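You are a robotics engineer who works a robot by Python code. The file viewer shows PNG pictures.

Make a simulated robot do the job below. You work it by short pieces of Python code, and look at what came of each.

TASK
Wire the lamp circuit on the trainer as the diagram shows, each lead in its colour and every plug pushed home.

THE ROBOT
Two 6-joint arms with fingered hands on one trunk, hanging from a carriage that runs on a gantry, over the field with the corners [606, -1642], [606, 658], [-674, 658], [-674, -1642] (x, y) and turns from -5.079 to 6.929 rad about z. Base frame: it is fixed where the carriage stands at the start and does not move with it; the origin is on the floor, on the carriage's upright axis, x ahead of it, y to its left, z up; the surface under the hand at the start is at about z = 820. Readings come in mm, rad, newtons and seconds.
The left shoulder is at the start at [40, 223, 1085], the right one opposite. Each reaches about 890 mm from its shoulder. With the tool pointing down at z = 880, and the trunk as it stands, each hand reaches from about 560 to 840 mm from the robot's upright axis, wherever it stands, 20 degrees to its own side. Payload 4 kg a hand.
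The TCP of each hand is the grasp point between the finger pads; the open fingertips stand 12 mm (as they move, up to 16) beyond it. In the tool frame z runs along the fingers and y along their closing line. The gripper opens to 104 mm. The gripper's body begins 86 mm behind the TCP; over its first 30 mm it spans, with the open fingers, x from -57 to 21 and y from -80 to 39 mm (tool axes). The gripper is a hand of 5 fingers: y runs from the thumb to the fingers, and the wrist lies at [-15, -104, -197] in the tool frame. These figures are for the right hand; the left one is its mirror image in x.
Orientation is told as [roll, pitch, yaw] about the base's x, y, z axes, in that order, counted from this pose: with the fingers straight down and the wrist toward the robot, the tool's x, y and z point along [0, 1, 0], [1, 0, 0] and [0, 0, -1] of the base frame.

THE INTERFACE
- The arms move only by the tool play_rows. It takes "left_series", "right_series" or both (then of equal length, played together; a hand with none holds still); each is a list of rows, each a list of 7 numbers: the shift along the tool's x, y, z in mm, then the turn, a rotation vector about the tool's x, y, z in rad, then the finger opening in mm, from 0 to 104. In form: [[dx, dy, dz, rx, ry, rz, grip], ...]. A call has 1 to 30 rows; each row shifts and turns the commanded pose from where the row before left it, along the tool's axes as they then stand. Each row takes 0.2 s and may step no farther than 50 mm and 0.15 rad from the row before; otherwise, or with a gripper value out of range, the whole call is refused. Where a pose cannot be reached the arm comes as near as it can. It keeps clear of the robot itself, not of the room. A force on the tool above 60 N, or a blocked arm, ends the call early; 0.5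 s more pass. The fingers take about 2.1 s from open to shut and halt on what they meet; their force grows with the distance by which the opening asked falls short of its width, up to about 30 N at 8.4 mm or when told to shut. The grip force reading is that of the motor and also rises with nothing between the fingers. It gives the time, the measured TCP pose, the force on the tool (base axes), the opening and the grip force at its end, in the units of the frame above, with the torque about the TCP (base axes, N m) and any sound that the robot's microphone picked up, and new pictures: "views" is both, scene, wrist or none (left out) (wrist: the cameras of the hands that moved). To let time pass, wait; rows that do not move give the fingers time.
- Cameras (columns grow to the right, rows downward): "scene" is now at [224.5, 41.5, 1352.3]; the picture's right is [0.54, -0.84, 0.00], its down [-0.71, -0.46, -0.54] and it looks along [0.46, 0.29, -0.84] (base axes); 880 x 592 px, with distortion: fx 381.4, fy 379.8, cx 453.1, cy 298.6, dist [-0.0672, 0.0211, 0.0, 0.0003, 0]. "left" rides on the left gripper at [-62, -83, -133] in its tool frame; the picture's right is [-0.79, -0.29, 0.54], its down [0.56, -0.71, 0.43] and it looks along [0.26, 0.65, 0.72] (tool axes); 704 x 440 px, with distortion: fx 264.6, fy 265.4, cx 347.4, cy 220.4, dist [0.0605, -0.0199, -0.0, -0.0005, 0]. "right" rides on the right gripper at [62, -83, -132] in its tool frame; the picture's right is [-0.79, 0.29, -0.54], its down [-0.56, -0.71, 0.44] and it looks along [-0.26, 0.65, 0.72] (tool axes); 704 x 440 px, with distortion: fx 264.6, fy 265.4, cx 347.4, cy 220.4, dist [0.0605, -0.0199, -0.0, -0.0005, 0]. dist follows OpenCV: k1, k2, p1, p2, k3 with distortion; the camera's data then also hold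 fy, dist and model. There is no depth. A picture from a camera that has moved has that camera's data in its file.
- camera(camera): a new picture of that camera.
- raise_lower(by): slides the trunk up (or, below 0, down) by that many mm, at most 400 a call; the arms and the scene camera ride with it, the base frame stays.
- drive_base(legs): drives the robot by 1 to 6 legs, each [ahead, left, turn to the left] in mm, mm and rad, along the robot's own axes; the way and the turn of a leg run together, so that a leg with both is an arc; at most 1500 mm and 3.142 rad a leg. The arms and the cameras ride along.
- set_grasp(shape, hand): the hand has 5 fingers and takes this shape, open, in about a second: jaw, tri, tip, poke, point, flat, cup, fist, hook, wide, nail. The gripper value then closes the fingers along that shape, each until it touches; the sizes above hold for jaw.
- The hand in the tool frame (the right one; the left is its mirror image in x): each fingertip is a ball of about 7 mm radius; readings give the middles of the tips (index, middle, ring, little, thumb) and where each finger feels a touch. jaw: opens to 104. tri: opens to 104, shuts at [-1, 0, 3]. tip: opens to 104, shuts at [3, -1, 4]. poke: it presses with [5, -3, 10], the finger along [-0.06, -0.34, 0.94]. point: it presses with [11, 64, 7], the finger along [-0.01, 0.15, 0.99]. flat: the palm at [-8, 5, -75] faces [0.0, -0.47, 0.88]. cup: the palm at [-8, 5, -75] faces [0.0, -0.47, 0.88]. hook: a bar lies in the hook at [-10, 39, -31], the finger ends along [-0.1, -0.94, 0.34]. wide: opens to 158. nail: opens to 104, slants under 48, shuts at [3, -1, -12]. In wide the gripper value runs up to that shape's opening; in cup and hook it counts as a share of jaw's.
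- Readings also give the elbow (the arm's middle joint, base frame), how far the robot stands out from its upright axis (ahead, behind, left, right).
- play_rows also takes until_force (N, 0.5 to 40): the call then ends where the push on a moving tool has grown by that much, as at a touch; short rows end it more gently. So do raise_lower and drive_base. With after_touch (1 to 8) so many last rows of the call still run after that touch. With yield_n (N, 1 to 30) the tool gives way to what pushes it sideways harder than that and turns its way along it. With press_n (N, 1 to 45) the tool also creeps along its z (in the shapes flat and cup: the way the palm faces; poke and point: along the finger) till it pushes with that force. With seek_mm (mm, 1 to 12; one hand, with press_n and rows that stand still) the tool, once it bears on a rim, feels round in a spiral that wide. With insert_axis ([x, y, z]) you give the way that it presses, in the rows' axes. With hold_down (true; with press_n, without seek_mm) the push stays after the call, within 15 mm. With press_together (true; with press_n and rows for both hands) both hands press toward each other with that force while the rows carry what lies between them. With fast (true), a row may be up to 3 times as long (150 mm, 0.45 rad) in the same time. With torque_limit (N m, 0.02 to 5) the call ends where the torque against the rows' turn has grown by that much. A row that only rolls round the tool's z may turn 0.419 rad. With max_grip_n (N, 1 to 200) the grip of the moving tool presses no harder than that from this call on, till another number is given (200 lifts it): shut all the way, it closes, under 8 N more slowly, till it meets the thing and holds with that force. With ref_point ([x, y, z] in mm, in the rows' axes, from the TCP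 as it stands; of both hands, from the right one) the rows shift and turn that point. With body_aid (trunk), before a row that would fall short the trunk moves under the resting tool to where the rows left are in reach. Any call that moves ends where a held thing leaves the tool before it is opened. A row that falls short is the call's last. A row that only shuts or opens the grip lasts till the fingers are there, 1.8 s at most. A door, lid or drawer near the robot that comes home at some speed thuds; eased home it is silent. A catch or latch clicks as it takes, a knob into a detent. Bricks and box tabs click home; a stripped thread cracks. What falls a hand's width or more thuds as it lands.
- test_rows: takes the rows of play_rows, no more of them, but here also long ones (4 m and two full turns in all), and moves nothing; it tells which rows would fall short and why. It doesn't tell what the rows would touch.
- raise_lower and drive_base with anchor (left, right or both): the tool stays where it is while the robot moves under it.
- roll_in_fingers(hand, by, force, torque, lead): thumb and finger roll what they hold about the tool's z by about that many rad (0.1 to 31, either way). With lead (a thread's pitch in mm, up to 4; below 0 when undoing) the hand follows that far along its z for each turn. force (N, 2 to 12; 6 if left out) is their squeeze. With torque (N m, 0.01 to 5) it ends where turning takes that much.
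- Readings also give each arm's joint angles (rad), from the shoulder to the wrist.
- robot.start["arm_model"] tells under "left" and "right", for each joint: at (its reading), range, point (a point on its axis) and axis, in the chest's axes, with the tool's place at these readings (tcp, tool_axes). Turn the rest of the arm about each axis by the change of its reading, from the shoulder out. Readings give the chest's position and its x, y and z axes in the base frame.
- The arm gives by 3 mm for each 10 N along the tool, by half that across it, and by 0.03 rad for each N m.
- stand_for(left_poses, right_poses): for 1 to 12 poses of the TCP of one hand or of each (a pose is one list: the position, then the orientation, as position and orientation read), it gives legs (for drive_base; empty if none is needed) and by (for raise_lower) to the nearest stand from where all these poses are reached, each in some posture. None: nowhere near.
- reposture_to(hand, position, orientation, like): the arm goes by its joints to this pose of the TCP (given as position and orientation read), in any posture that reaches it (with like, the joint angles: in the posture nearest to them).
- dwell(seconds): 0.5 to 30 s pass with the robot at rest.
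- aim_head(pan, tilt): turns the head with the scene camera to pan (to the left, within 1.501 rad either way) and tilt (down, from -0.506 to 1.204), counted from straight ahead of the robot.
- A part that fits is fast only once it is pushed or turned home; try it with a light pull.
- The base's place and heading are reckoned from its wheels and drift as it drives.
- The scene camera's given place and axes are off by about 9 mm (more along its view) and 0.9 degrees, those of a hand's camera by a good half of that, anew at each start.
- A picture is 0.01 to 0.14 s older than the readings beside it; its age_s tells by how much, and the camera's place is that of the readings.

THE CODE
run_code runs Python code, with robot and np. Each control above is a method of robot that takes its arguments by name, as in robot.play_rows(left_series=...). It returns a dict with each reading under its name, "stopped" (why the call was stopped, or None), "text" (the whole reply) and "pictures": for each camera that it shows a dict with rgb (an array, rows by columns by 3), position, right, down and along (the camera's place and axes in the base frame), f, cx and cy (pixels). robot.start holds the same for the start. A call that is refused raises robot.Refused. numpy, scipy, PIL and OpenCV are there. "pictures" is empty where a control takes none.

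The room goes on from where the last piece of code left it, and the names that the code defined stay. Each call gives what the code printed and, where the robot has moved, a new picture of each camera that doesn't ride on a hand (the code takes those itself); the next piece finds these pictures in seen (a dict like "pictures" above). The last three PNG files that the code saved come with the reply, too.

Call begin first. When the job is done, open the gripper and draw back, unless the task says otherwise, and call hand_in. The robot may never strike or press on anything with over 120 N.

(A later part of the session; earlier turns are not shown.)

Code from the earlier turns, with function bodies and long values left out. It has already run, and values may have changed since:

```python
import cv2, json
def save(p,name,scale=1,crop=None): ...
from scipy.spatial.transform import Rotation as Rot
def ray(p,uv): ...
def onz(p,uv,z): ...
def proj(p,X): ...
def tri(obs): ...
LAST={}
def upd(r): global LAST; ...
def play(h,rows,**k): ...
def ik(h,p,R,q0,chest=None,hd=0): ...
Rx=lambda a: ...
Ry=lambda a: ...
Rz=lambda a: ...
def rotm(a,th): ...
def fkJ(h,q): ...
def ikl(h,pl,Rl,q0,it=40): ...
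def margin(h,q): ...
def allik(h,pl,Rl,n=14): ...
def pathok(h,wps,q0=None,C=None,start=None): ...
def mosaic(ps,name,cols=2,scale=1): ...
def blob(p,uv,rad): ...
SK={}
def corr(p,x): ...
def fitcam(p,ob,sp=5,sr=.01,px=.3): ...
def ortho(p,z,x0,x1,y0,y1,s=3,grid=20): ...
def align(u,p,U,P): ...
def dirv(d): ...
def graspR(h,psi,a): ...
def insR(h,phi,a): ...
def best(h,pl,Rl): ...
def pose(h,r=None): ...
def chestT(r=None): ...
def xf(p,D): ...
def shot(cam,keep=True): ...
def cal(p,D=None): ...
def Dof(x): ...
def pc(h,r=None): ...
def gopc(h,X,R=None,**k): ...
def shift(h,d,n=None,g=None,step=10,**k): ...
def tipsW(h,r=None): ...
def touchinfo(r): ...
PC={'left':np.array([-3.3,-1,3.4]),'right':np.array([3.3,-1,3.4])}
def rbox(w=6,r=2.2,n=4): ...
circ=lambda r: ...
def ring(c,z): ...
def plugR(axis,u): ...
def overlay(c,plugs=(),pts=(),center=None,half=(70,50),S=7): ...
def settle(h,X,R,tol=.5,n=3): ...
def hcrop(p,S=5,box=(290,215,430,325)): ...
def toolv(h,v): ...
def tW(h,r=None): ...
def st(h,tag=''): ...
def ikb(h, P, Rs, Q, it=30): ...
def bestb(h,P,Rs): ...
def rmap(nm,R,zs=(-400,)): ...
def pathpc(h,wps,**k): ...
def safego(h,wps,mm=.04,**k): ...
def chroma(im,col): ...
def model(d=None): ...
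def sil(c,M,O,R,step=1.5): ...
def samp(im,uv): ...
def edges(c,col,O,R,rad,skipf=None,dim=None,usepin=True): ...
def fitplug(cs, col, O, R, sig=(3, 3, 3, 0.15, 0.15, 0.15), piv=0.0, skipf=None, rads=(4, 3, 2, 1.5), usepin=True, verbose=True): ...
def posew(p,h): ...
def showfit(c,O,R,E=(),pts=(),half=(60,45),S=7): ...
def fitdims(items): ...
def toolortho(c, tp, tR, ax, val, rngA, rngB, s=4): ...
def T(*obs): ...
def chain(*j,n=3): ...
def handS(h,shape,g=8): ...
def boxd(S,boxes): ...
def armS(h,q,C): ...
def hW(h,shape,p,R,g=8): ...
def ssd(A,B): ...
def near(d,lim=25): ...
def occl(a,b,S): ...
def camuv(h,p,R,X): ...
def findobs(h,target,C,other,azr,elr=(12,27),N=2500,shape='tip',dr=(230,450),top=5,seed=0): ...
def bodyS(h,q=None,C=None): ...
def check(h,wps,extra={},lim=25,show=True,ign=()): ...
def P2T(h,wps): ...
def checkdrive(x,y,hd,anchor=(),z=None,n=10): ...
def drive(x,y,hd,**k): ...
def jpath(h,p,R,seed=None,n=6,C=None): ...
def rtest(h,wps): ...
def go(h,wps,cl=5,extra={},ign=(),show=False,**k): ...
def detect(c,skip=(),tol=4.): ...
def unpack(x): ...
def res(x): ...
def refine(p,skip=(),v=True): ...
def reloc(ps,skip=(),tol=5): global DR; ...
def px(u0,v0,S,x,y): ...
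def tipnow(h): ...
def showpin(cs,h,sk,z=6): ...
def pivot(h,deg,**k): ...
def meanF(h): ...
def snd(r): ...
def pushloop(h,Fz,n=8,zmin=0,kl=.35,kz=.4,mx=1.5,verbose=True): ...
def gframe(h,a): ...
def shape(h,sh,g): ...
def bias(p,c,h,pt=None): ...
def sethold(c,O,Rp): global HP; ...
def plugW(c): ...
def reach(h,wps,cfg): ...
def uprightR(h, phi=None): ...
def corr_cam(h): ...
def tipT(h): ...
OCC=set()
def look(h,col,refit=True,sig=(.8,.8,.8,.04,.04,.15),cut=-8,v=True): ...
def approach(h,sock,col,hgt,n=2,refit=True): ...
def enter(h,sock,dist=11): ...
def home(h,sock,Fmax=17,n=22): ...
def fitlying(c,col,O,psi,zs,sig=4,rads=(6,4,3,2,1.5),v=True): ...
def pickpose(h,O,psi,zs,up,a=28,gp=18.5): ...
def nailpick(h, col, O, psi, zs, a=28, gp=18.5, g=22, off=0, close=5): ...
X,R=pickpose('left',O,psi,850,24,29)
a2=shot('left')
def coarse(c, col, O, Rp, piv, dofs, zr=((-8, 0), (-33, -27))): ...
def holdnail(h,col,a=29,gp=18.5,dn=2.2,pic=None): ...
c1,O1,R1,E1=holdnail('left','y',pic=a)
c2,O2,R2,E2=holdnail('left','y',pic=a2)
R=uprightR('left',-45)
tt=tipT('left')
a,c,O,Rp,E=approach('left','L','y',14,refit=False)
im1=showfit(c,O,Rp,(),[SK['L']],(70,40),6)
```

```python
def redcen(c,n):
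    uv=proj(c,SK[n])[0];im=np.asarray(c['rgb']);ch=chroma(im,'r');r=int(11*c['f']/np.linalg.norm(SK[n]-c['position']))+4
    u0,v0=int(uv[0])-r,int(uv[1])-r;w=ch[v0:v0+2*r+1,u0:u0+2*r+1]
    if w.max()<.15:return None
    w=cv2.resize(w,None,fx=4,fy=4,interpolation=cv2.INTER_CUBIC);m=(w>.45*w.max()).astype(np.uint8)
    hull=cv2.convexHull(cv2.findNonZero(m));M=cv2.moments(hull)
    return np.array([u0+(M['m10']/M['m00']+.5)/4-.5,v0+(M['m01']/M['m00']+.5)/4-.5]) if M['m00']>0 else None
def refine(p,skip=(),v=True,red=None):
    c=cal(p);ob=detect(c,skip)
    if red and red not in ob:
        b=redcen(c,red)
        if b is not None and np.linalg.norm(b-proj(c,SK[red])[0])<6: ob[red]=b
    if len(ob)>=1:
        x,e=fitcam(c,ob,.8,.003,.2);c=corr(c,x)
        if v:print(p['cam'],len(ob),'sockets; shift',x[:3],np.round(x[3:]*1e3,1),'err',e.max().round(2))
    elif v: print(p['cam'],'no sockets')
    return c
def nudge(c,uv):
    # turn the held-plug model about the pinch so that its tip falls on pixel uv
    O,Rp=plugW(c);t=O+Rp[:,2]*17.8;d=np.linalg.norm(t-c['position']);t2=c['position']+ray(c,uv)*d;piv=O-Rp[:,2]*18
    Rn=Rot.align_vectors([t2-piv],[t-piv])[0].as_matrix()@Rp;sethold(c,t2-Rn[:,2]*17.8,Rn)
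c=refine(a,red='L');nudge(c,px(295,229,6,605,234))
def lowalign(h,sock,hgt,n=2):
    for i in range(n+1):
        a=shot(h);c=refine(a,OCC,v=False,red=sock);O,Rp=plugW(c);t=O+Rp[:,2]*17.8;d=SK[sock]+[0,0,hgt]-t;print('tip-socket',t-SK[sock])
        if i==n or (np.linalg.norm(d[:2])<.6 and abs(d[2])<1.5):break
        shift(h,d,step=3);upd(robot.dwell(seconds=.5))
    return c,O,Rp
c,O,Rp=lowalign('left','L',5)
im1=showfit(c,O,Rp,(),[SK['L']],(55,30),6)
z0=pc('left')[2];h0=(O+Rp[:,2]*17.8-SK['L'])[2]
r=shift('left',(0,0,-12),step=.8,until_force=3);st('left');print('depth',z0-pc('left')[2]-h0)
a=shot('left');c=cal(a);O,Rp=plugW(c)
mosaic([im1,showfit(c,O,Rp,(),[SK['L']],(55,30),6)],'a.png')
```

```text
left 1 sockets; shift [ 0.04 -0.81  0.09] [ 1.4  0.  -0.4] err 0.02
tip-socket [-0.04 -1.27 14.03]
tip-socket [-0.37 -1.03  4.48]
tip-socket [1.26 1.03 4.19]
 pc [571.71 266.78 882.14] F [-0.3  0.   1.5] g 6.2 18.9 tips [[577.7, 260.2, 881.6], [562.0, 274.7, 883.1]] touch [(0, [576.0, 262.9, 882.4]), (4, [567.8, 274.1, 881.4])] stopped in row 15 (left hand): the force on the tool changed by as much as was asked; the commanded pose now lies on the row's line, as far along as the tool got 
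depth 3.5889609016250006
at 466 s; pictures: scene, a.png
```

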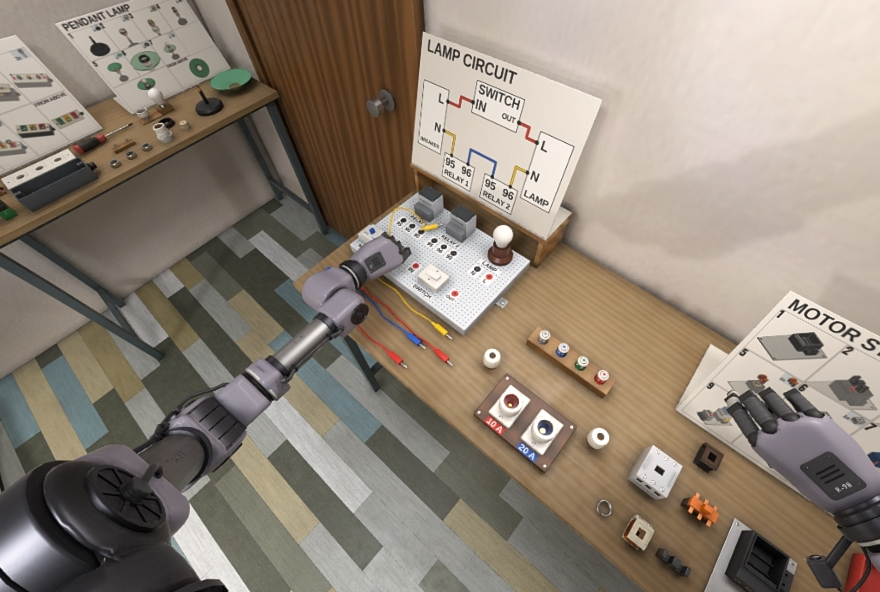

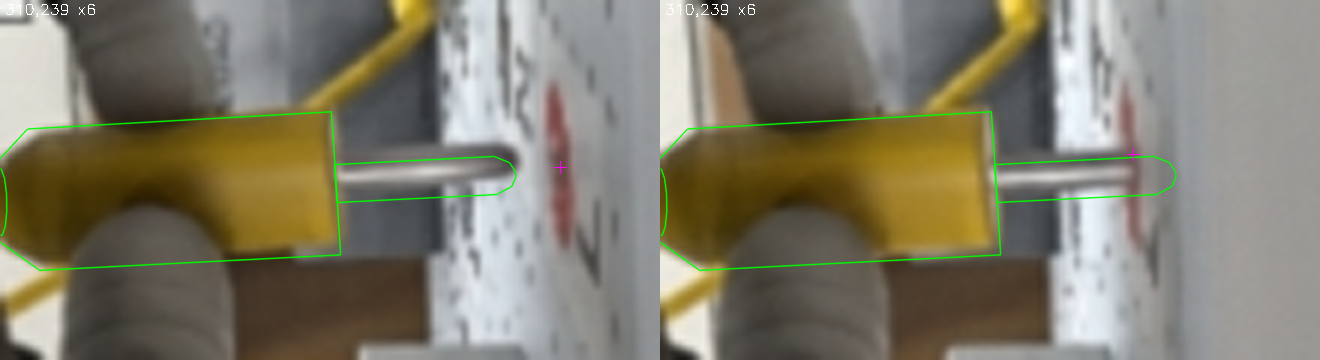

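```python
def partway(h,sock,gp=18.5,depth=11,Fmax=8,n=14):
    zt=SK[sock][2]+gp+17.8-depth;F=meanF(h);stuck=0
    for i in range(n):
        X=pc(h)
        if X[2]<zt+.6:break
        lat=np.clip(.3*F[:2],-1,1)
        if F[2]>Fmax-1.5: stuck+=1
        d=np.r_[lat,-np.clip(.5*(Fmax-F[2]),0,2)]
        r=shift(h,d,n=2);F=meanF(h);print('  ',pc(h),F.round(1),snd(r) or '')
        if r['stopped'] or stuck>=4:break
    return pc(h)[2]-zt
def unload(h,n=4):
    F=meanF(h)
    for i in range(n):
        if np.linalg.norm(F)<1.3:break
        shift(h,np.clip(F*[.35,.35,.5],-3,3),n=2);F=meanF(h)
    return F
print(partway('left','L'));print(unload('left'))
a=shot('left');save(hcrop(a,6,(280,210,420,320)),'a.png')
```

```text
[572.32 267.16 880.43] [-0.1 -0.4  2.9] 
   [572.62 266.76 879.71] [0.5 0.  5.3] 
   [572.51 266.77 879.69] [0.8 0.1 4.8] 
   [574.89 267.6  878.5 ] [-0.9 -0.2  9.3] 
   [574.49 267.88 878.76] [0.5 0.4 9.9] 
   [574.11 267.96 878.25] [-0.1 -0.1 10.1] 
   [574.11 268.06 878.25] [0.1 0.5 9.9] 
   [572.5  267.47 879.18] [1.3 0.8 7.8] 
3.579502765768325
[ 0.08  2.01 -0.43]
at 481 s; pictures: scene, a.png
```

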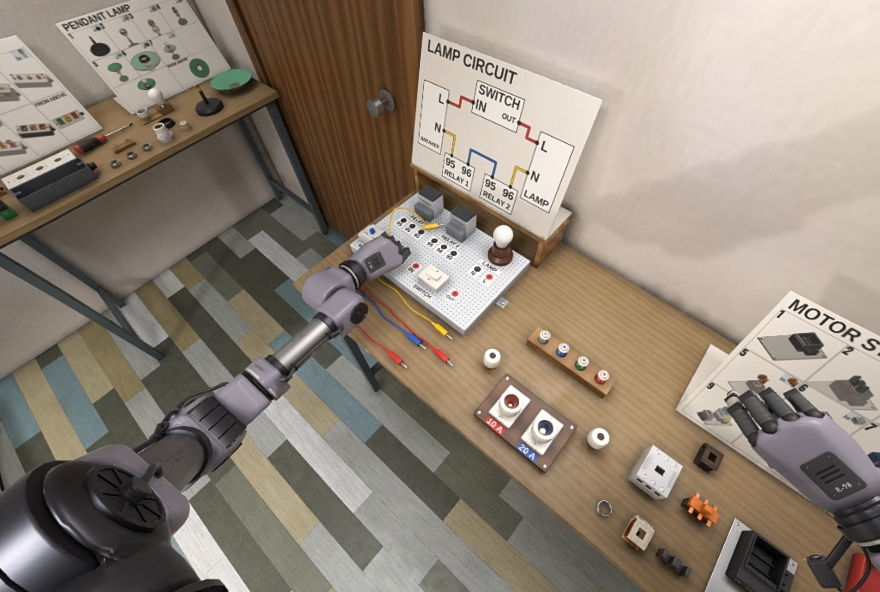

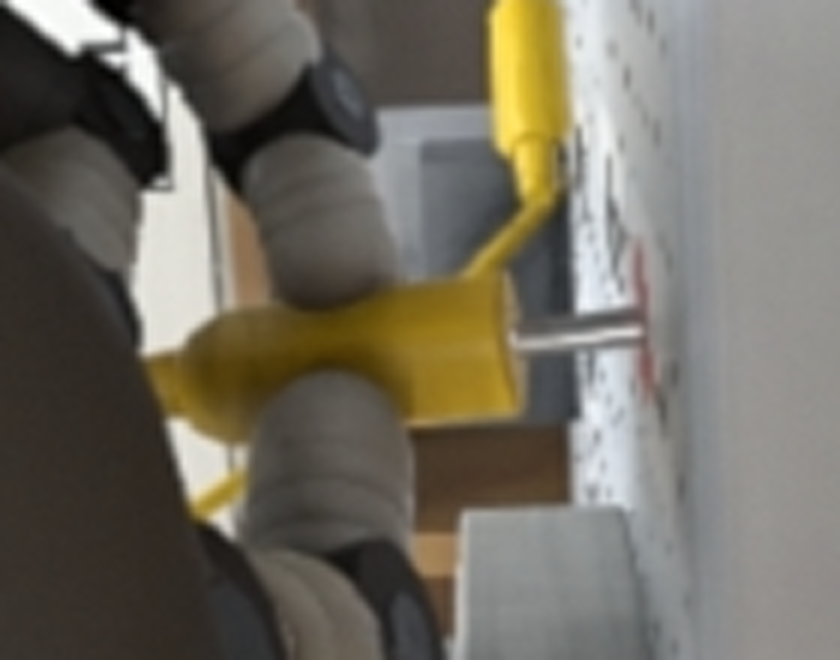

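```python
def center(h,c=None,gp=18.5):
    O,Rp=plugW(c or corr_cam(h));return O-Rp[:,2]*gp
def right_and_push(h,sock,gp=18.5,depth=11,Fmax=9,n=12):
    zt=SK[sock][2]+gp+17.8-depth;F=meanF(h);stuck=0
    for i in range(n):
        X=center(h,gp=gp)
        if X[2]<zt+.6:break
        e=(SK[sock]-X)[:2];stuck+=F[2]>Fmax-1.5
        d=np.r_[np.clip(.7*e+.06*F[:2],-1.8,1.8),-np.clip(.5*(Fmax-F[2]),0,2)*(1 if np.linalg.norm(e)<2.5 else .3)]
        r=shift(h,d,n=2);F=meanF(h);print('  ',center(h,gp=gp)-SK[sock],F.round(1),snd(r) or '')
        if r['stopped'] or stuck>=4:break
    return center(h,gp=gp)[2]-zt
print(center('left')-SK['L'])
print(right_and_push('left','L'));print(unload('left'))
a=shot('left');save(hcrop(a,6,(280,210,420,320)),'a.png')
```

```text
[ 0.93  4.34 31.01]
   [ 1.02  3.94 31.08] [-0.   2.8  1.4] 
   [ 0.63  3.43 30.88] [1.3 4.1 0.2] 
   [ 0.81  1.86 30.57] [1.5 5.  1.3] 
   [ 0.61  1.05 28.55] [0.2 4.5 5.2] 
   [ 1.5  -0.33 29.64] [0.8 4.7 7.1] 
   [ 0.5   0.26 27.32] [1.2 4.3 7.8] 
   [ 0.1   0.65 27.11] [2.  3.6 7. ] 
   [ 2.09  1.17 27.7 ] [1.5 4.  9.1] 
   [-1.09 -1.66 25.63] [3.4 4.5 2.6] 
0.32500652066028124
[0.63 1.14 0.9 ]
at 497 s; pictures: scene, a.png
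```

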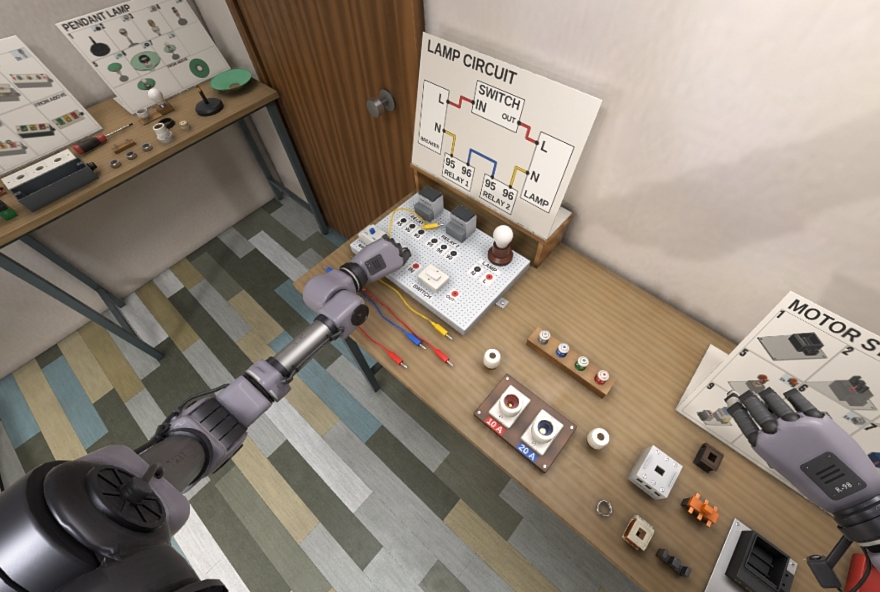

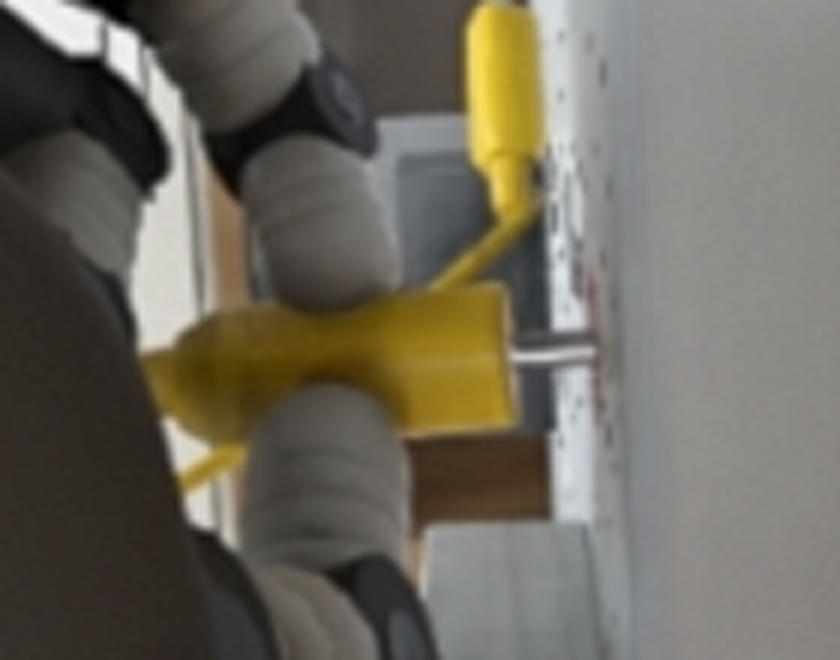

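```python
print(right_and_push('left','L',depth=12.5,Fmax=8,n=5));print(unload('left'))
r=play('left',[[0,0,0,0,0,0,26]]*4);st('left')
p,R=pose('left')
go('left',[(p+dirv(225)*25+[0,0,8],R),(p+dirv(225)*60+[0,0,70],R)],step=8,cl=3)
r=shape('left','tip',30);print(r['left_fingertips'])
R=insR('left',-45,80);X=SK['L']+[0,0,6+20]
go('left',P2T('left',[(X+dirv(225)*75+[0,0,75],R)]),step=12,show=True);upd(robot.dwell(seconds=.5))
a=shot('left');save(a,'a.png',2)
```

```text
[-0.88  1.24 25.17] [0.2 2.2 3.3] 
   [-0.18  1.14 26.97] [-2.2  2.2  6.4] 
   [-0.18  0.73 26.45] [-1.1  3.6  7.5] 
   [-0.38  0.73 26.45] [-0.7  3.5  7.3] 
   [ 0.22  2.34 24.47] [-3.5  2.3  8.8] 
0.6692090438601781
[-0.48 -0.18  0.4 ]
 pc [571.01 266.78 874.54] F [-0.59 -0.42  0.37] g 27.0 0.1 tips [[585.5, 252.8, 877.1], [556.9, 280.4, 872.9]] touch None  
BAD m0.91 e0.022 sv0.01 [-0.2  0.7  1.6 -0.7 -0.1  0.4] {}
ok  m0.94 e0.000 sv0.06 [-0.1  0.5  1.5  0.3 -0.  -0.7] {'board': 21, 'table': 23}
BAD m0.91 e0.022 sv0.01 [-0.2  0.7  1.6 -0.7 -0.1  0.4] {}
Traceback (most recent call last):
  File "code84", line 5, in <module>
    go('left',[(p+dirv(225)*25+[0,0,8],R),(p+dirv(225)*60+[0,0,70],R)],step=8,cl=3)
    ~~^^^^^^^^^^^^^^^^^^^^^^^^^^^^^^^^^^^^^^^^^^^^^^^^^^^^^^^^^^^^^^^^^^^^^^^^^^^^^
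  File "code45", line 13, in go
    check(h,wps,extra,ign=ign);raise RuntimeError('path not ok')
                               ^^^^^^^^^^^^^^^^^^^^^^^^^^^^^^^^^
RuntimeError: path not ok
at 510 s; pictures: scene
```

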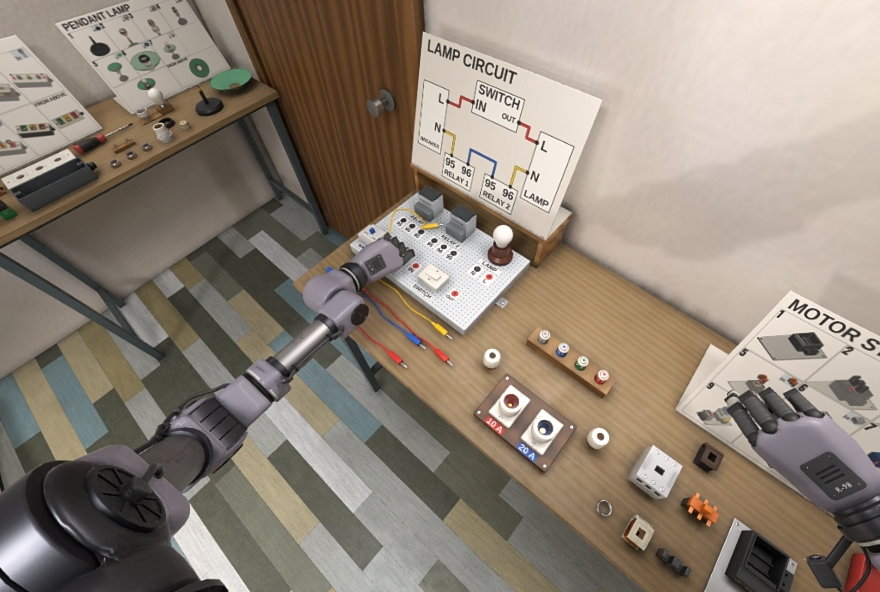

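```python
X=pc('left')
w=P2T('left',[(X+dirv(225)*18+[0,0,6],insR('left',-45,38)),(X+dirv(225)*40+[0,0,30],insR('left',-45,48)),(X+dirv(225)*60+[0,0,70],insR('left',-45,60))])
go('left',w,step=8,astep=.06,cl=3,show=True)
r=shape('left','tip',30);print(r['left_fingertips'])
R=insR('left',-45,80);X=SK['L']+[0,0,6+20]
go('left',P2T('left',[(X+dirv(225)*55+[0,0,75],R)]),step=12,show=True);upd(robot.dwell(seconds=.5))
a=shot('left');save(a,'a.png',2)
```

```text
ok  m0.98 e0.000 sv0.20 [-0.   0.6  1.5  0.5 -0.3 -0.9] {'board': 21}
ok  m0.83 e0.000 sv0.29 [-0.1  0.7  1.7  0.6 -0.5 -0.7] {}
ok  m0.69 e0.000 sv0.33 [-0.1  0.9  1.8  0.8 -0.7 -0.5] {}
[[-7.0, 20.6, 4.6], [10.3, -3.9, -47.0], [25.7, -7.6, -54.6], [41.4, -9.6, -61.5], [0.0, -22.9, 2.9]]
ok  m0.71 e0.000 sv0.34 [ 0.1  0.9  1.7  1.  -1.1 -0.4] {}
at 518 s; pictures: scene, a.png
```

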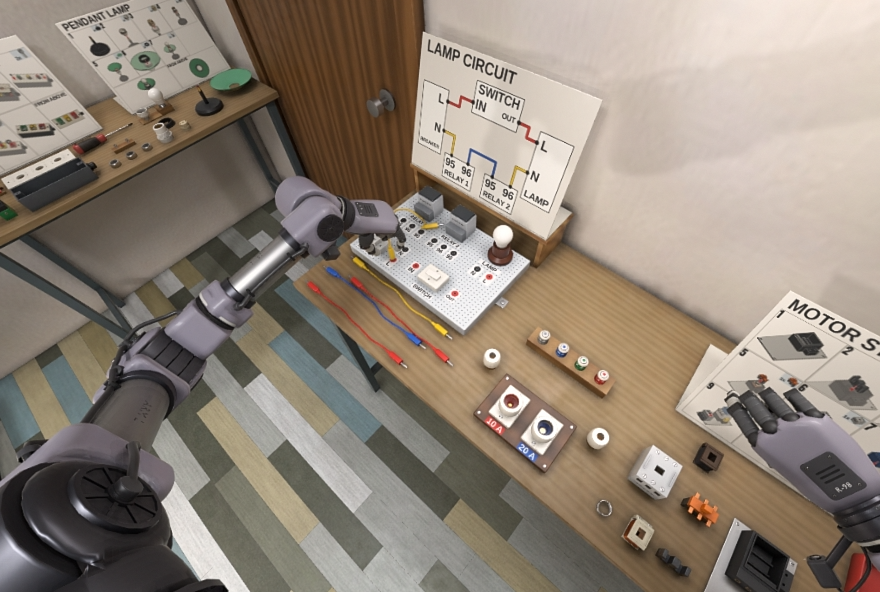

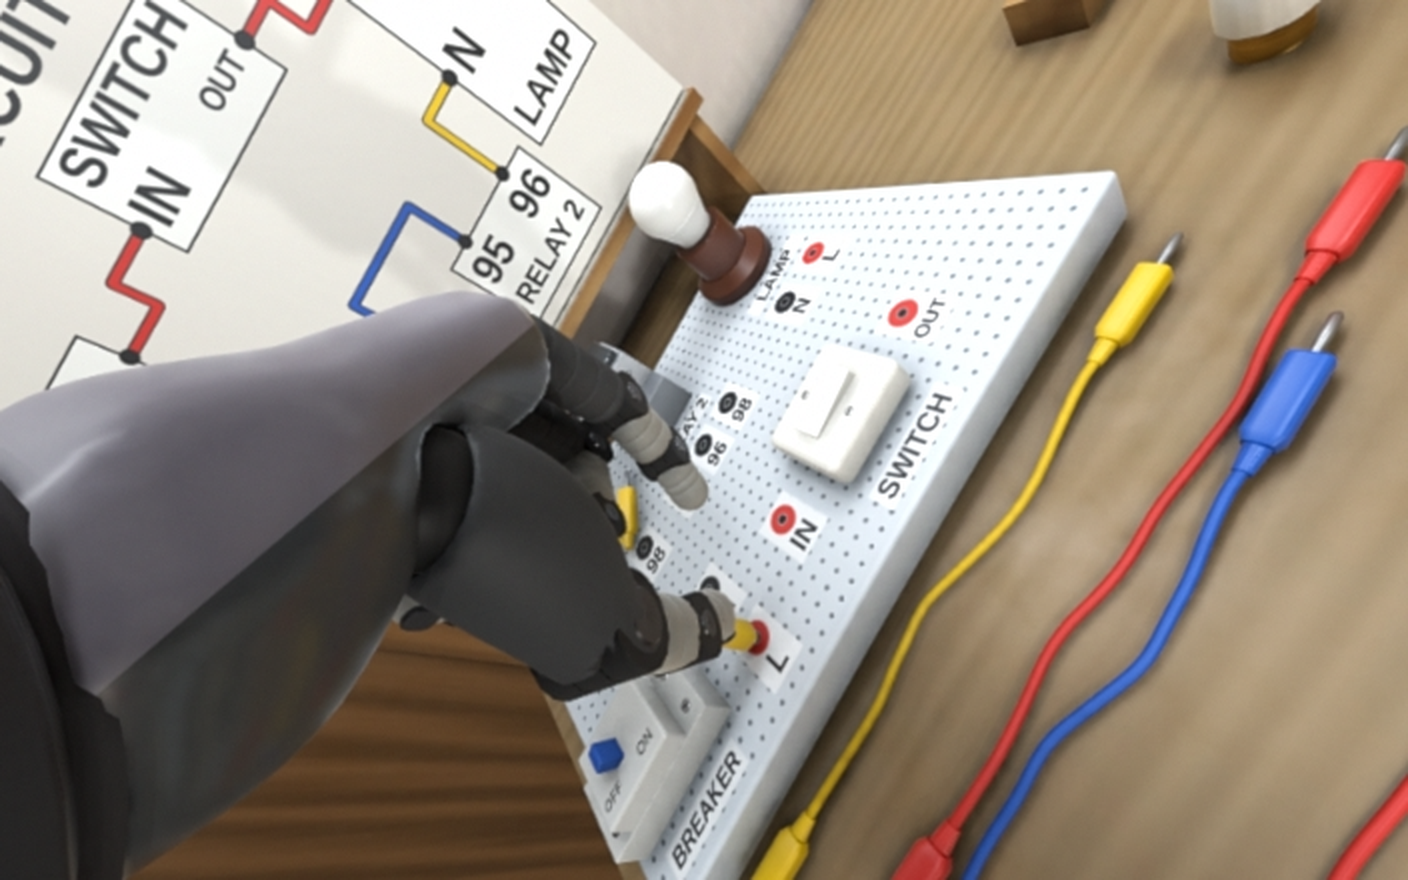

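```python
def standing(h,sock,col,gap=6,phi=-45,pic=None):
    a=pic or shot(h);c=refine(a,OCC|{sock},v=False)
    O,Rp=coarse(c,col,SK[sock]+[0,0,gap],plugR((0,0,-1),dirv(phi)),-15,[(2,np.arange(-4,7.1,.5))])
    O,Rp,Es=fitplug([c],col,O,Rp,sig=(.3,.3,2,.015,.015,.3),piv=gap,usepin=False,skipf=lambda X,k:X[2]<-34,rads=(2.5,2,1.5),verbose=False)
    ph=np.degrees(np.arctan2(Rp[1,0],Rp[0,0]));print('standing: face-socket',O-SK[sock],'axis',Rp[:,2],'phi %.0f'%ph,'n',len(Es[0]),'bias',bias(a,c,h))
    return a,c,O,Rp,Es[0]
go('left',P2T('left',[(X+dirv(225)*30+[0,0,25],R),(X+dirv(225)*6+[0,0,3],R)]),step=6,show=True,until_force=4);upd(robot.dwell(seconds=.5));st('left')
a,c,O,Rp,E=standing('left','L','y')
save(showfit(c,O,Rp,E,[SK['L']],(60,45),8),'a.png')
```

```text
ok  m0.89 e0.000 sv0.38 [ 0.2  0.8  1.5  1.  -1.1 -0.6] {}
ok  m0.95 e0.000 sv0.37 [ 0.3  0.7  1.3  1.  -1.1 -0.8] {'board': 21, 'brk': 23}
 pc [565.79 264.2  880.25] F [0.07 0.83 1.66] g 29.6 0.2 tips [[583.5, 251.3, 879.9], [547.7, 277.0, 879.8]] touch None  
standing: face-socket [1.52 1.52 6.39] axis [-0.01  0.01 -1.  ] phi -50 n 83 bias [-0.34 -1.52 -1.12]
at 523 s; pictures: scene, a.png
```

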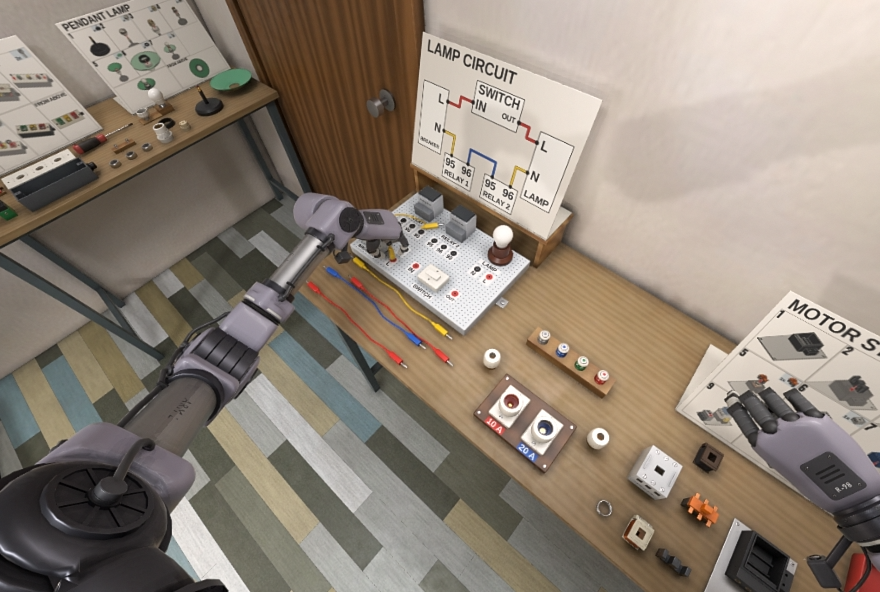

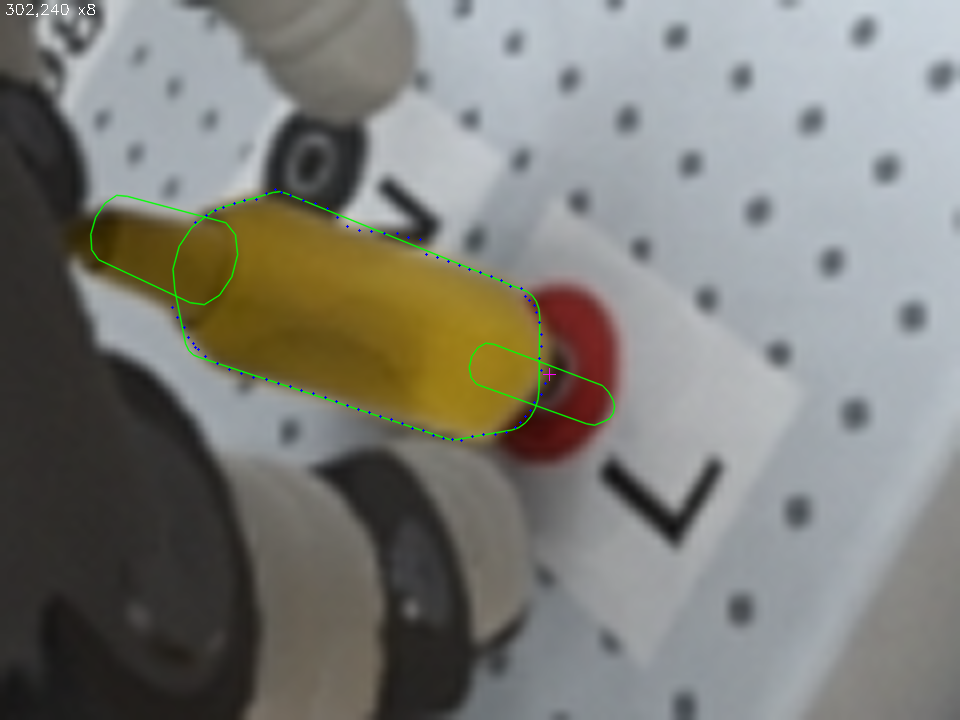

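```python
def regrasp(h,sock,col,Rh,gp=20,force=16,gap=None,phi=-45):
    a,c,O,Rp,E=standing(h,sock,col,phi=phi)
    v=ray(c,proj(c,O)[0]);e=(O-SK[sock])[:2];t=-(e@v[:2])/(v[:2]@v[:2])*.6;O=O+v*t
    X=O-Rp[:,2]*gp-bias(a,c,h);gopc(h,X,Rh,step=3);upd(robot.dwell(seconds=.5))
    for i in range(2):
        a=shot(h);c=refine(a,OCC|{sock},v=False);d=O-Rp[:,2]*gp-(pc(h)+bias(a,c,h));print('  off',d)
        if np.linalg.norm(d[:2])<1.0:break
        shift(h,d*[.8,.8,.5]);upd(robot.dwell(seconds=.5))
    play(h,[[0,0,0,0,0,0,0]]*6,max_grip_n=force);unload(h,2);st(h,'closed')
    a=shot(h);c=refine(a,OCC|{sock},v=False);sethold(c,O,Rp);return a,c,O,Rp
a,c,O,Rp=regrasp('left','L','y',insR('left',-48,80));print(LAST['left_fingertips'])
im1=showfit(c,O,Rp,(),[SK['L']],(45,35),7)
def pullout(h,up=20):
    z0=pc(h)[2];F=np.zeros(3)
    for i in range(14):
        r=shift(h,np.r_[np.clip(.3*F[:2],-1,1),3],n=2);s_=snd(r);F=meanF(h)
        if abs(F[2])>1.5 or s_:print('  ',(pc(h)[2]-z0).round(1),F.round(1),s_)
        if pc(h)[2]>z0+up or F[2]<-15 or r['stopped']:break
    st(h,'out')
pullout('left',16)
a,c,O,Rp,E=look('left','y',False);im2=showfit(c,O,Rp,(),[SK['L']],(45,35),7)
mosaic([im1,im2],'a.png')
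```

```text
standing: face-socket [1.64 1.55 6.43] axis [-0.    0.01 -1.  ] phi -50 n 84 bias [-0.33 -1.52 -1.13]
  off [-1.71  1.92  0.97]
  off [ 0.56 -2.73 -0.16]
closed pc [568.54 264.61 877.96] F [-1.33 -2.16  0.32] g 4.7 16.1 tips [[572.2, 259.6, 878.2], [561.4, 275.8, 879.3]] touch [(0, [571.1, 263.5, 877.9]), (4, [565.8, 273.8, 878.4])]  
[[-5.8, 4.7, 3.1], [9.9, -2.2, -59.5], [26.5, -5.0, -64.6], [43.0, -7.3, -71.3], [3.0, -12.7, 2.4]]
   2.1 [ 0.2 -1.3 -3.6] []
out pc [570.74 264.72 897.36] F [-0.21  0.18 -0.34] g 0.0 8.5 tips [[574.0, 259.6, 896.6], [562.4, 275.9, 897.7]] touch [(0, [574.1, 263.1, 896.4]), (4, [567.8, 273.9, 898.2])]
at 540 s; pictures: scene, a.png
```

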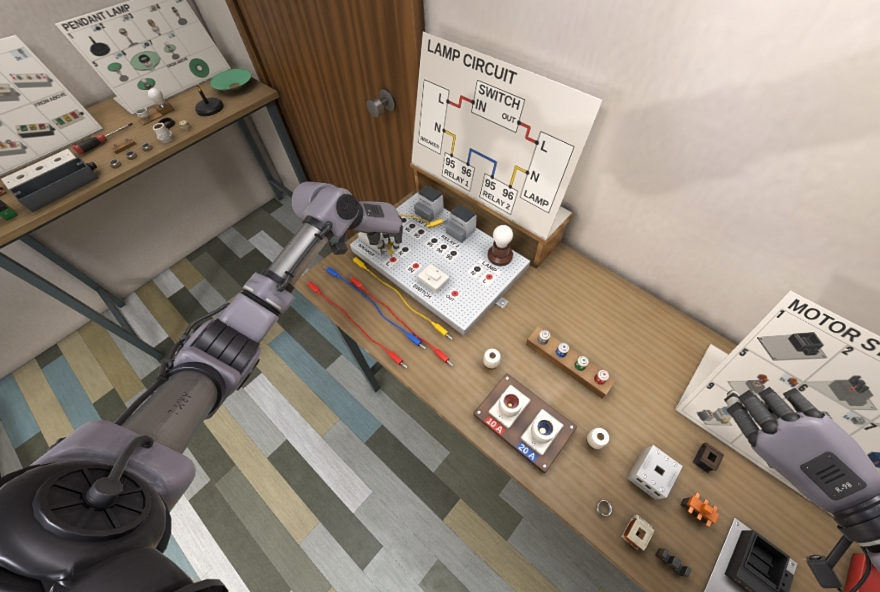

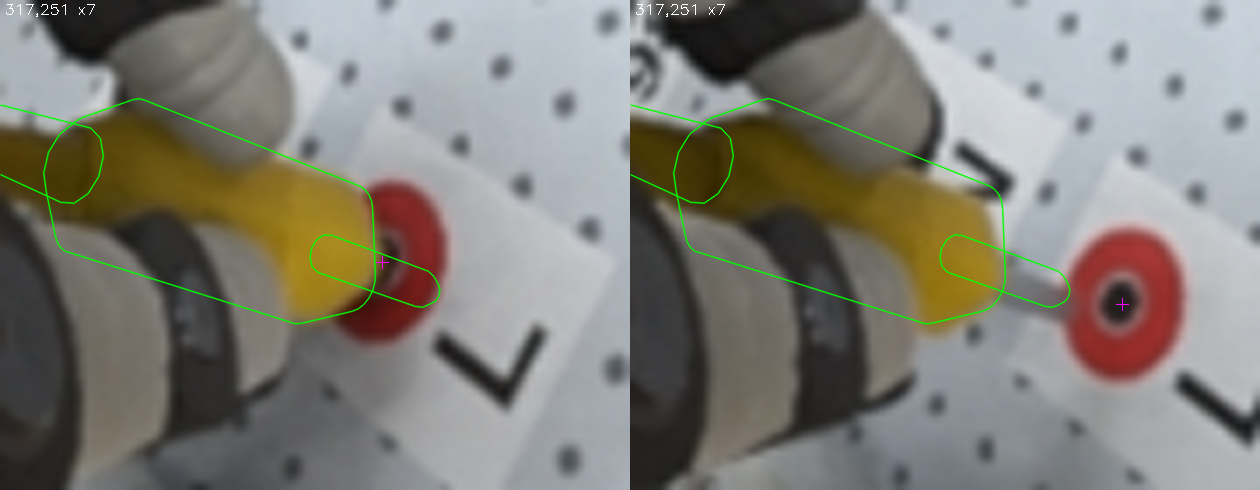

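```python
a,c,O,Rp,E=look('left','y',True,sig=(1,1,.5,.06,.06,.3));im1=showfit(c,O,Rp,E,[],(45,35),7)
R=pose('left')[1]
go('left',P2T('left',[((590,262,940),R),((640,240,985),R)]),step=10,show=True);st('left')
r=upd(robot.raise_lower(by=125));upd(robot.dwell(seconds=2));st('left')
a,c,O,Rp,E=look('left','y',False);im2=showfit(c,O,Rp,(),[],(45,35),7)
mosaic([im1,im2],'a.png');save(a,'b.png',1.5)
```

```text
fit d [-0.9  -1.2   0.06] [ -0.73  -0.21 -15.82] sd [0.3  0.47 0.51] [1.37 1.11 3.33] n [44] med 0.1
ok  m0.79 e0.000 sv0.36 [ 0.5  0.7  1.3  1.  -1.2 -0.8] {}
ok  m0.68 e0.000 sv0.36 [ 0.7  0.6  1.2  0.9 -1.3 -0.8] {}
 pc [639.34 241.52 986.16] F [ 0.1 -1.1  0.1] g 0.0 8.3 tips [[642.6, 236.4, 985.4], [631.0, 252.7, 986.5]] touch [(0, [642.4, 240.3, 984.7]), (4, [635.8, 250.8, 985.6])]  
 pc [ 640.74  240.82 1110.66] F [-0.18  0.15 -0.33] g 0.0 8.8 tips [[644.0, 235.7, 1109.9], [632.4, 252.0, 1111.0]] touch [(0, [644.2, 239.8, 1108.6]), (4, [637.3, 249.5, 1110.2])]
at 548 s; pictures: scene, a.png, b.png
```

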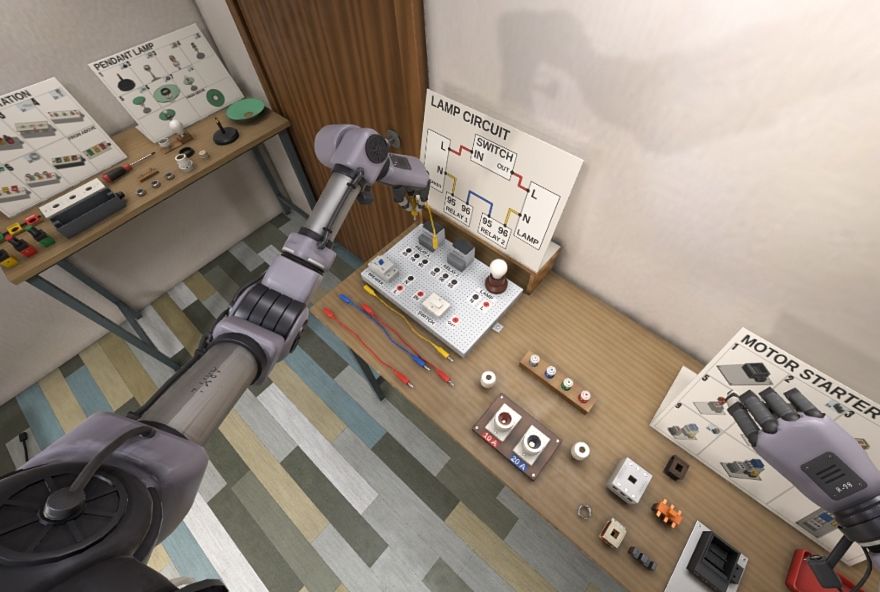

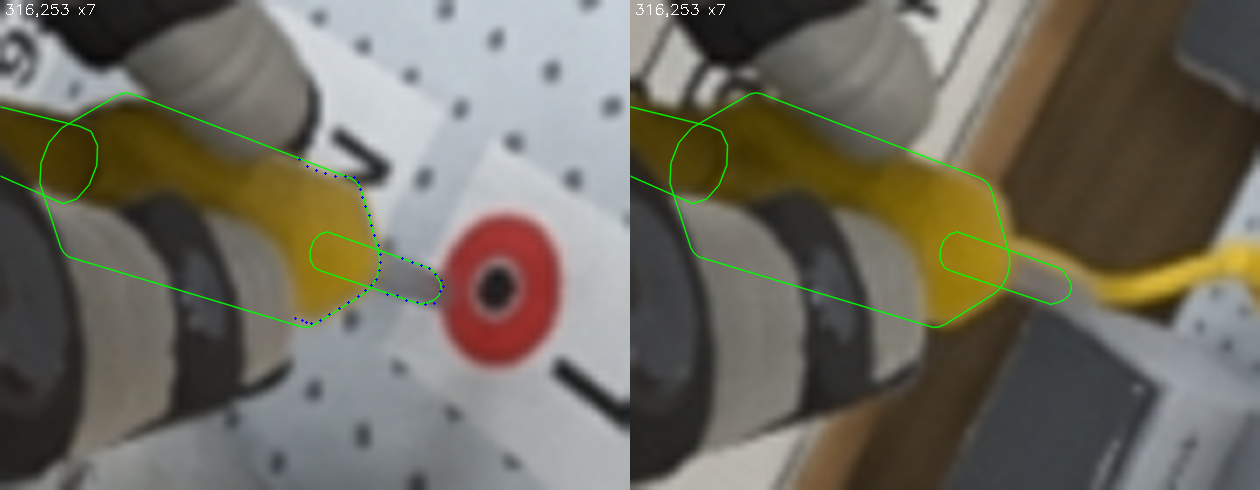

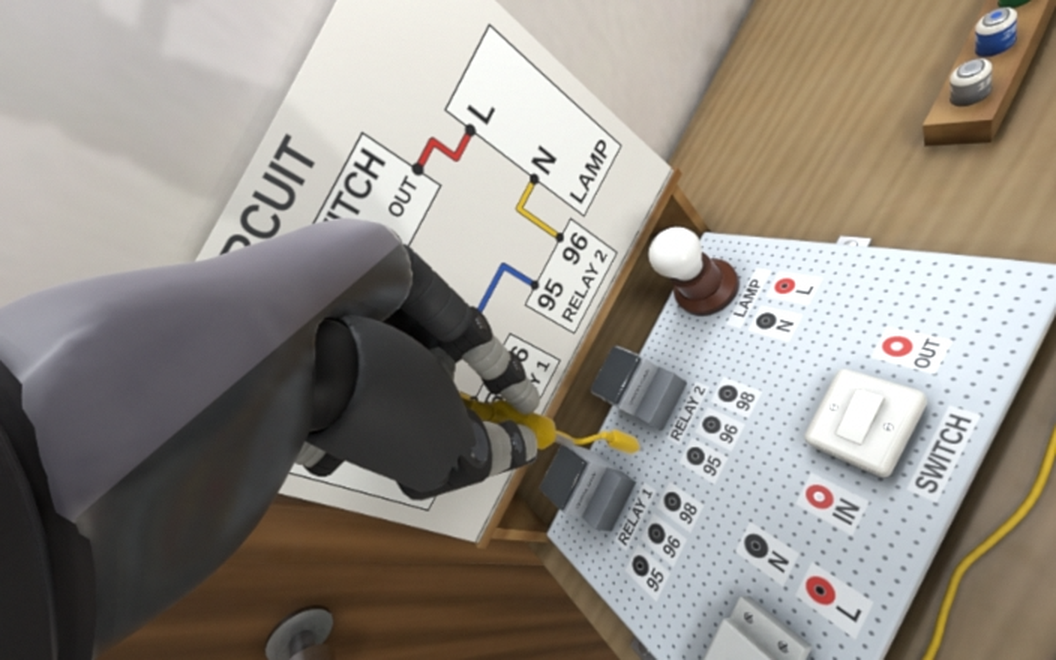

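```python
sc=shot('scene');cs=refine(sc,v=False)
Xb,e=tri([(c,np.array([622/1.5,441/1.5])),(cs,np.array([435,243.]))]);HANG=Xb-pc('left')+[0,0,-35];print(Xb,e,HANG)
R=pose('left')[1];T1=np.array([644,27,pc('left')[2]+HANG[2]])-HANG
go('left',P2T('left',[(np.array([648,200,T1[2]])-HANG*[1,1,0],R),(T1,R)]),step=7,show=True);upd(robot.dwell(seconds=3))
a=shot('left');c=refine(a,v=False);save(overlay(c,[],[pc('left')+HANG,[644,27,850]],pc('left')+HANG,(120,90),4),'a.png');print(pc('left')+HANG)
```

```text
[699.38 245.78 935.68] [array([0.2, 0.1]), array([ 0. , -0.1])] [  58.64    4.96 -209.98]
ok  m0.67 e0.000 sv0.40 [ 0.4  0.7  1.6  0.9 -1.3 -0.6] {}
ok  m0.44 e0.000 sv0.42 [ 0.4  0.2  1.9  0.4 -1.6 -0.5] {}
[642.37  27.38 901.68]
at 559 s; pictures: scene, a.png
```

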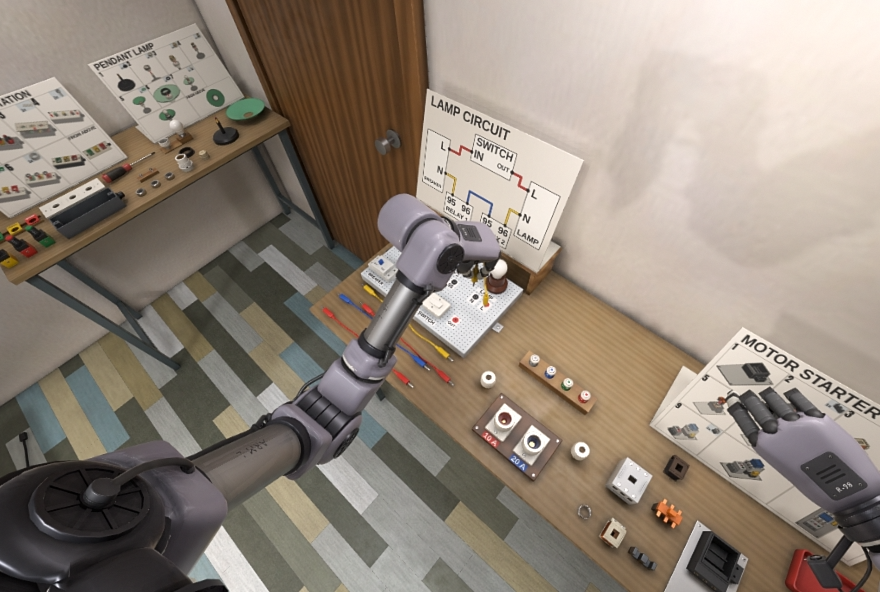

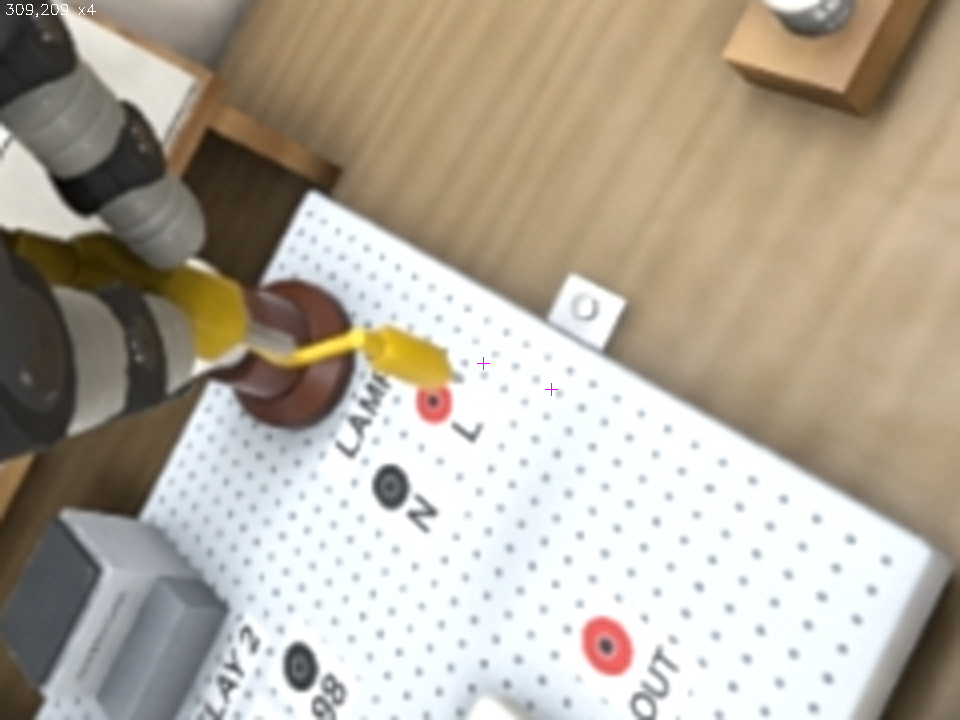

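```python
X=onz(c,px(309,209,4,464,377),901);print(X)
d=np.array([646,25,0])-X;d[2]=0;shift('left',d,step=3);upd(robot.dwell(seconds=1))
r=upd(robot.raise_lower(by=-49));upd(robot.dwell(seconds=1))
shift('left',dirv(88)*45+[0,0,-32],step=4);shift('left',dirv(85)*40+[0,0,-45],step=4);upd(robot.dwell(seconds=1));a1=shot('left')
R=uprightR('left',-45);tt=tipT('left')
r=upd(robot.raise_lower(by=-85,anchor='left'))
go('left',[(np.array([640,160,930.])-R@tt,R),(SK['R2_96']+[0,0,35]-R@tt,R)],step=8,show=True);upd(robot.dwell(seconds=1));st('left')
a,c,O,Rp,E=look('left','y',True,sig=(.5,.5,.3,.04,.04,.1));print(O+Rp[:,2]*17.8-SK['R2_96'],Rp[:,2])
save(a,'a.png',1.5);save(showfit(c,O,Rp,E,[SK['R2_96']],(50,35),7),'b.png')
```

```text
[646.4   34.69 901.  ]
ok  m0.58 e0.000 sv0.46 [ 0.6  0.5  1.5  0.7 -1.3 -0.6] {}
ok  m0.72 e0.000 sv0.35 [ 0.7  0.4  1.   0.7 -1.2 -0.8] {}
STOP stopped in row 9 (left hand): the held thing left the tool; the commanded pose is now the measured one
[]
Traceback (most recent call last):
  File "code90", line 8, in <module>
    go('left',[(np.array([640,160,930.])-R@tt,R),(SK['R2_96']+[0,0,35]-R@tt,R)],step=8,show=True);upd(robot.dwell(seconds=1));st('left')
    ~~^^^^^^^^^^^^^^^^^^^^^^^^^^^^^^^^^^^^^^^^^^^^^^^^^^^^^^^^^^^^^^^^^^^^^^^^^^^^^^^^^^^^^^^^^^^
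  File "code45", line 19, in go
    print([l for l in r['text'].split('\n') if 'reach' in l]);raise RuntimeError('fell short')
                                                              ^^^^^^^^^^^^^^^^^^^^^^^^^^^^^^^^
RuntimeError: fell short
at 575 s; pictures: scene
```

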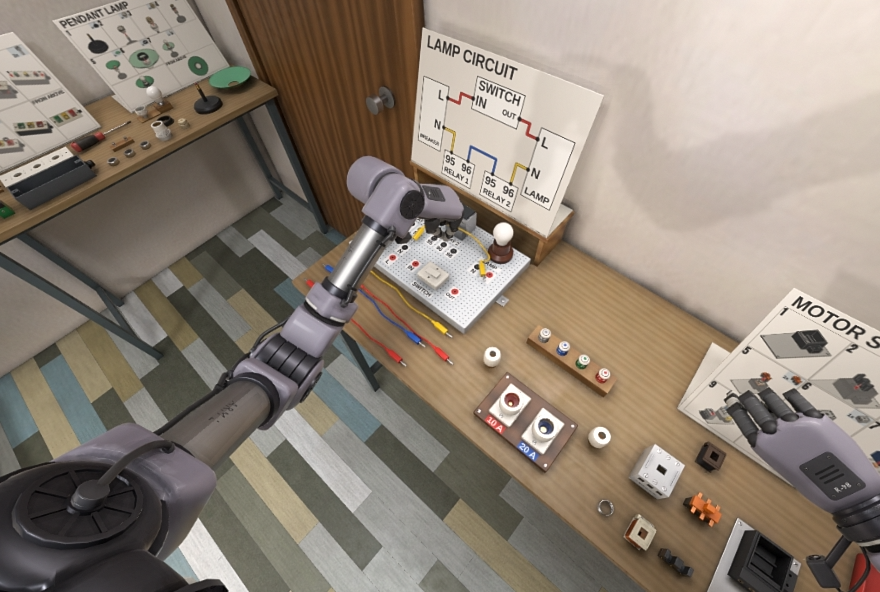

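```python
print([l for l in LAST['text'].split('\n') if l.startswith(('left_','heard','stopped'))]);st('left')
r=play('left',[[0,0,0,0,0,0,24]]*3)
p,R=pose('left');go('left',[(p+[-10,0,40],R),(p+[-90,40,90],Rz(15)@R)],step=10);upd(robot.dwell(seconds=.5))
a=shot('left');save(a,'a.png',2);save(hcrop(a1,3,(300,120,680,440)),'b.png')
```

```text
['left_position: [624.6, 135.8, 977.5]', 'left_orientation: [0.164, -0.067, -0.495]', 'left_contact_force: [-0.6, 0.4, -0.3]', 'left_ft_torque: [0.02, -0.01, 0.01]', 'left_grip_width: 0.3', 'left_finger_force: 13.4', 'left_shape: tip', 'left_fingertips: [[-5.1, -1.7, 2.2], [9.9, -2.2, -59.5], [26.8, -4.1, -66.2], [43.0, -7.3, -71.3], [3.2, -5.7, 1.2]]', 'left_joint angles: [0.496, 0.466, 0.0, 1.59, 0.675, -1.382, -0.515]', 'left_elbow: [224.6, 101.9, 1048.9]', 'stopped in row 9 (left hand): the held thing left the tool; the commanded pose is now the measured one']
 pc [622.04 135.33 973.55] F [-0.6  0.4 -0.3] g 0.3 13.4 tips [[620.4, 134.0, 974.4], [620.6, 143.0, 976.5]] touch None stopped in row 9 (left hand): the held thing left the tool; the commanded pose is now the measured one
at 581 s; pictures: scene, a.png, b.png
```

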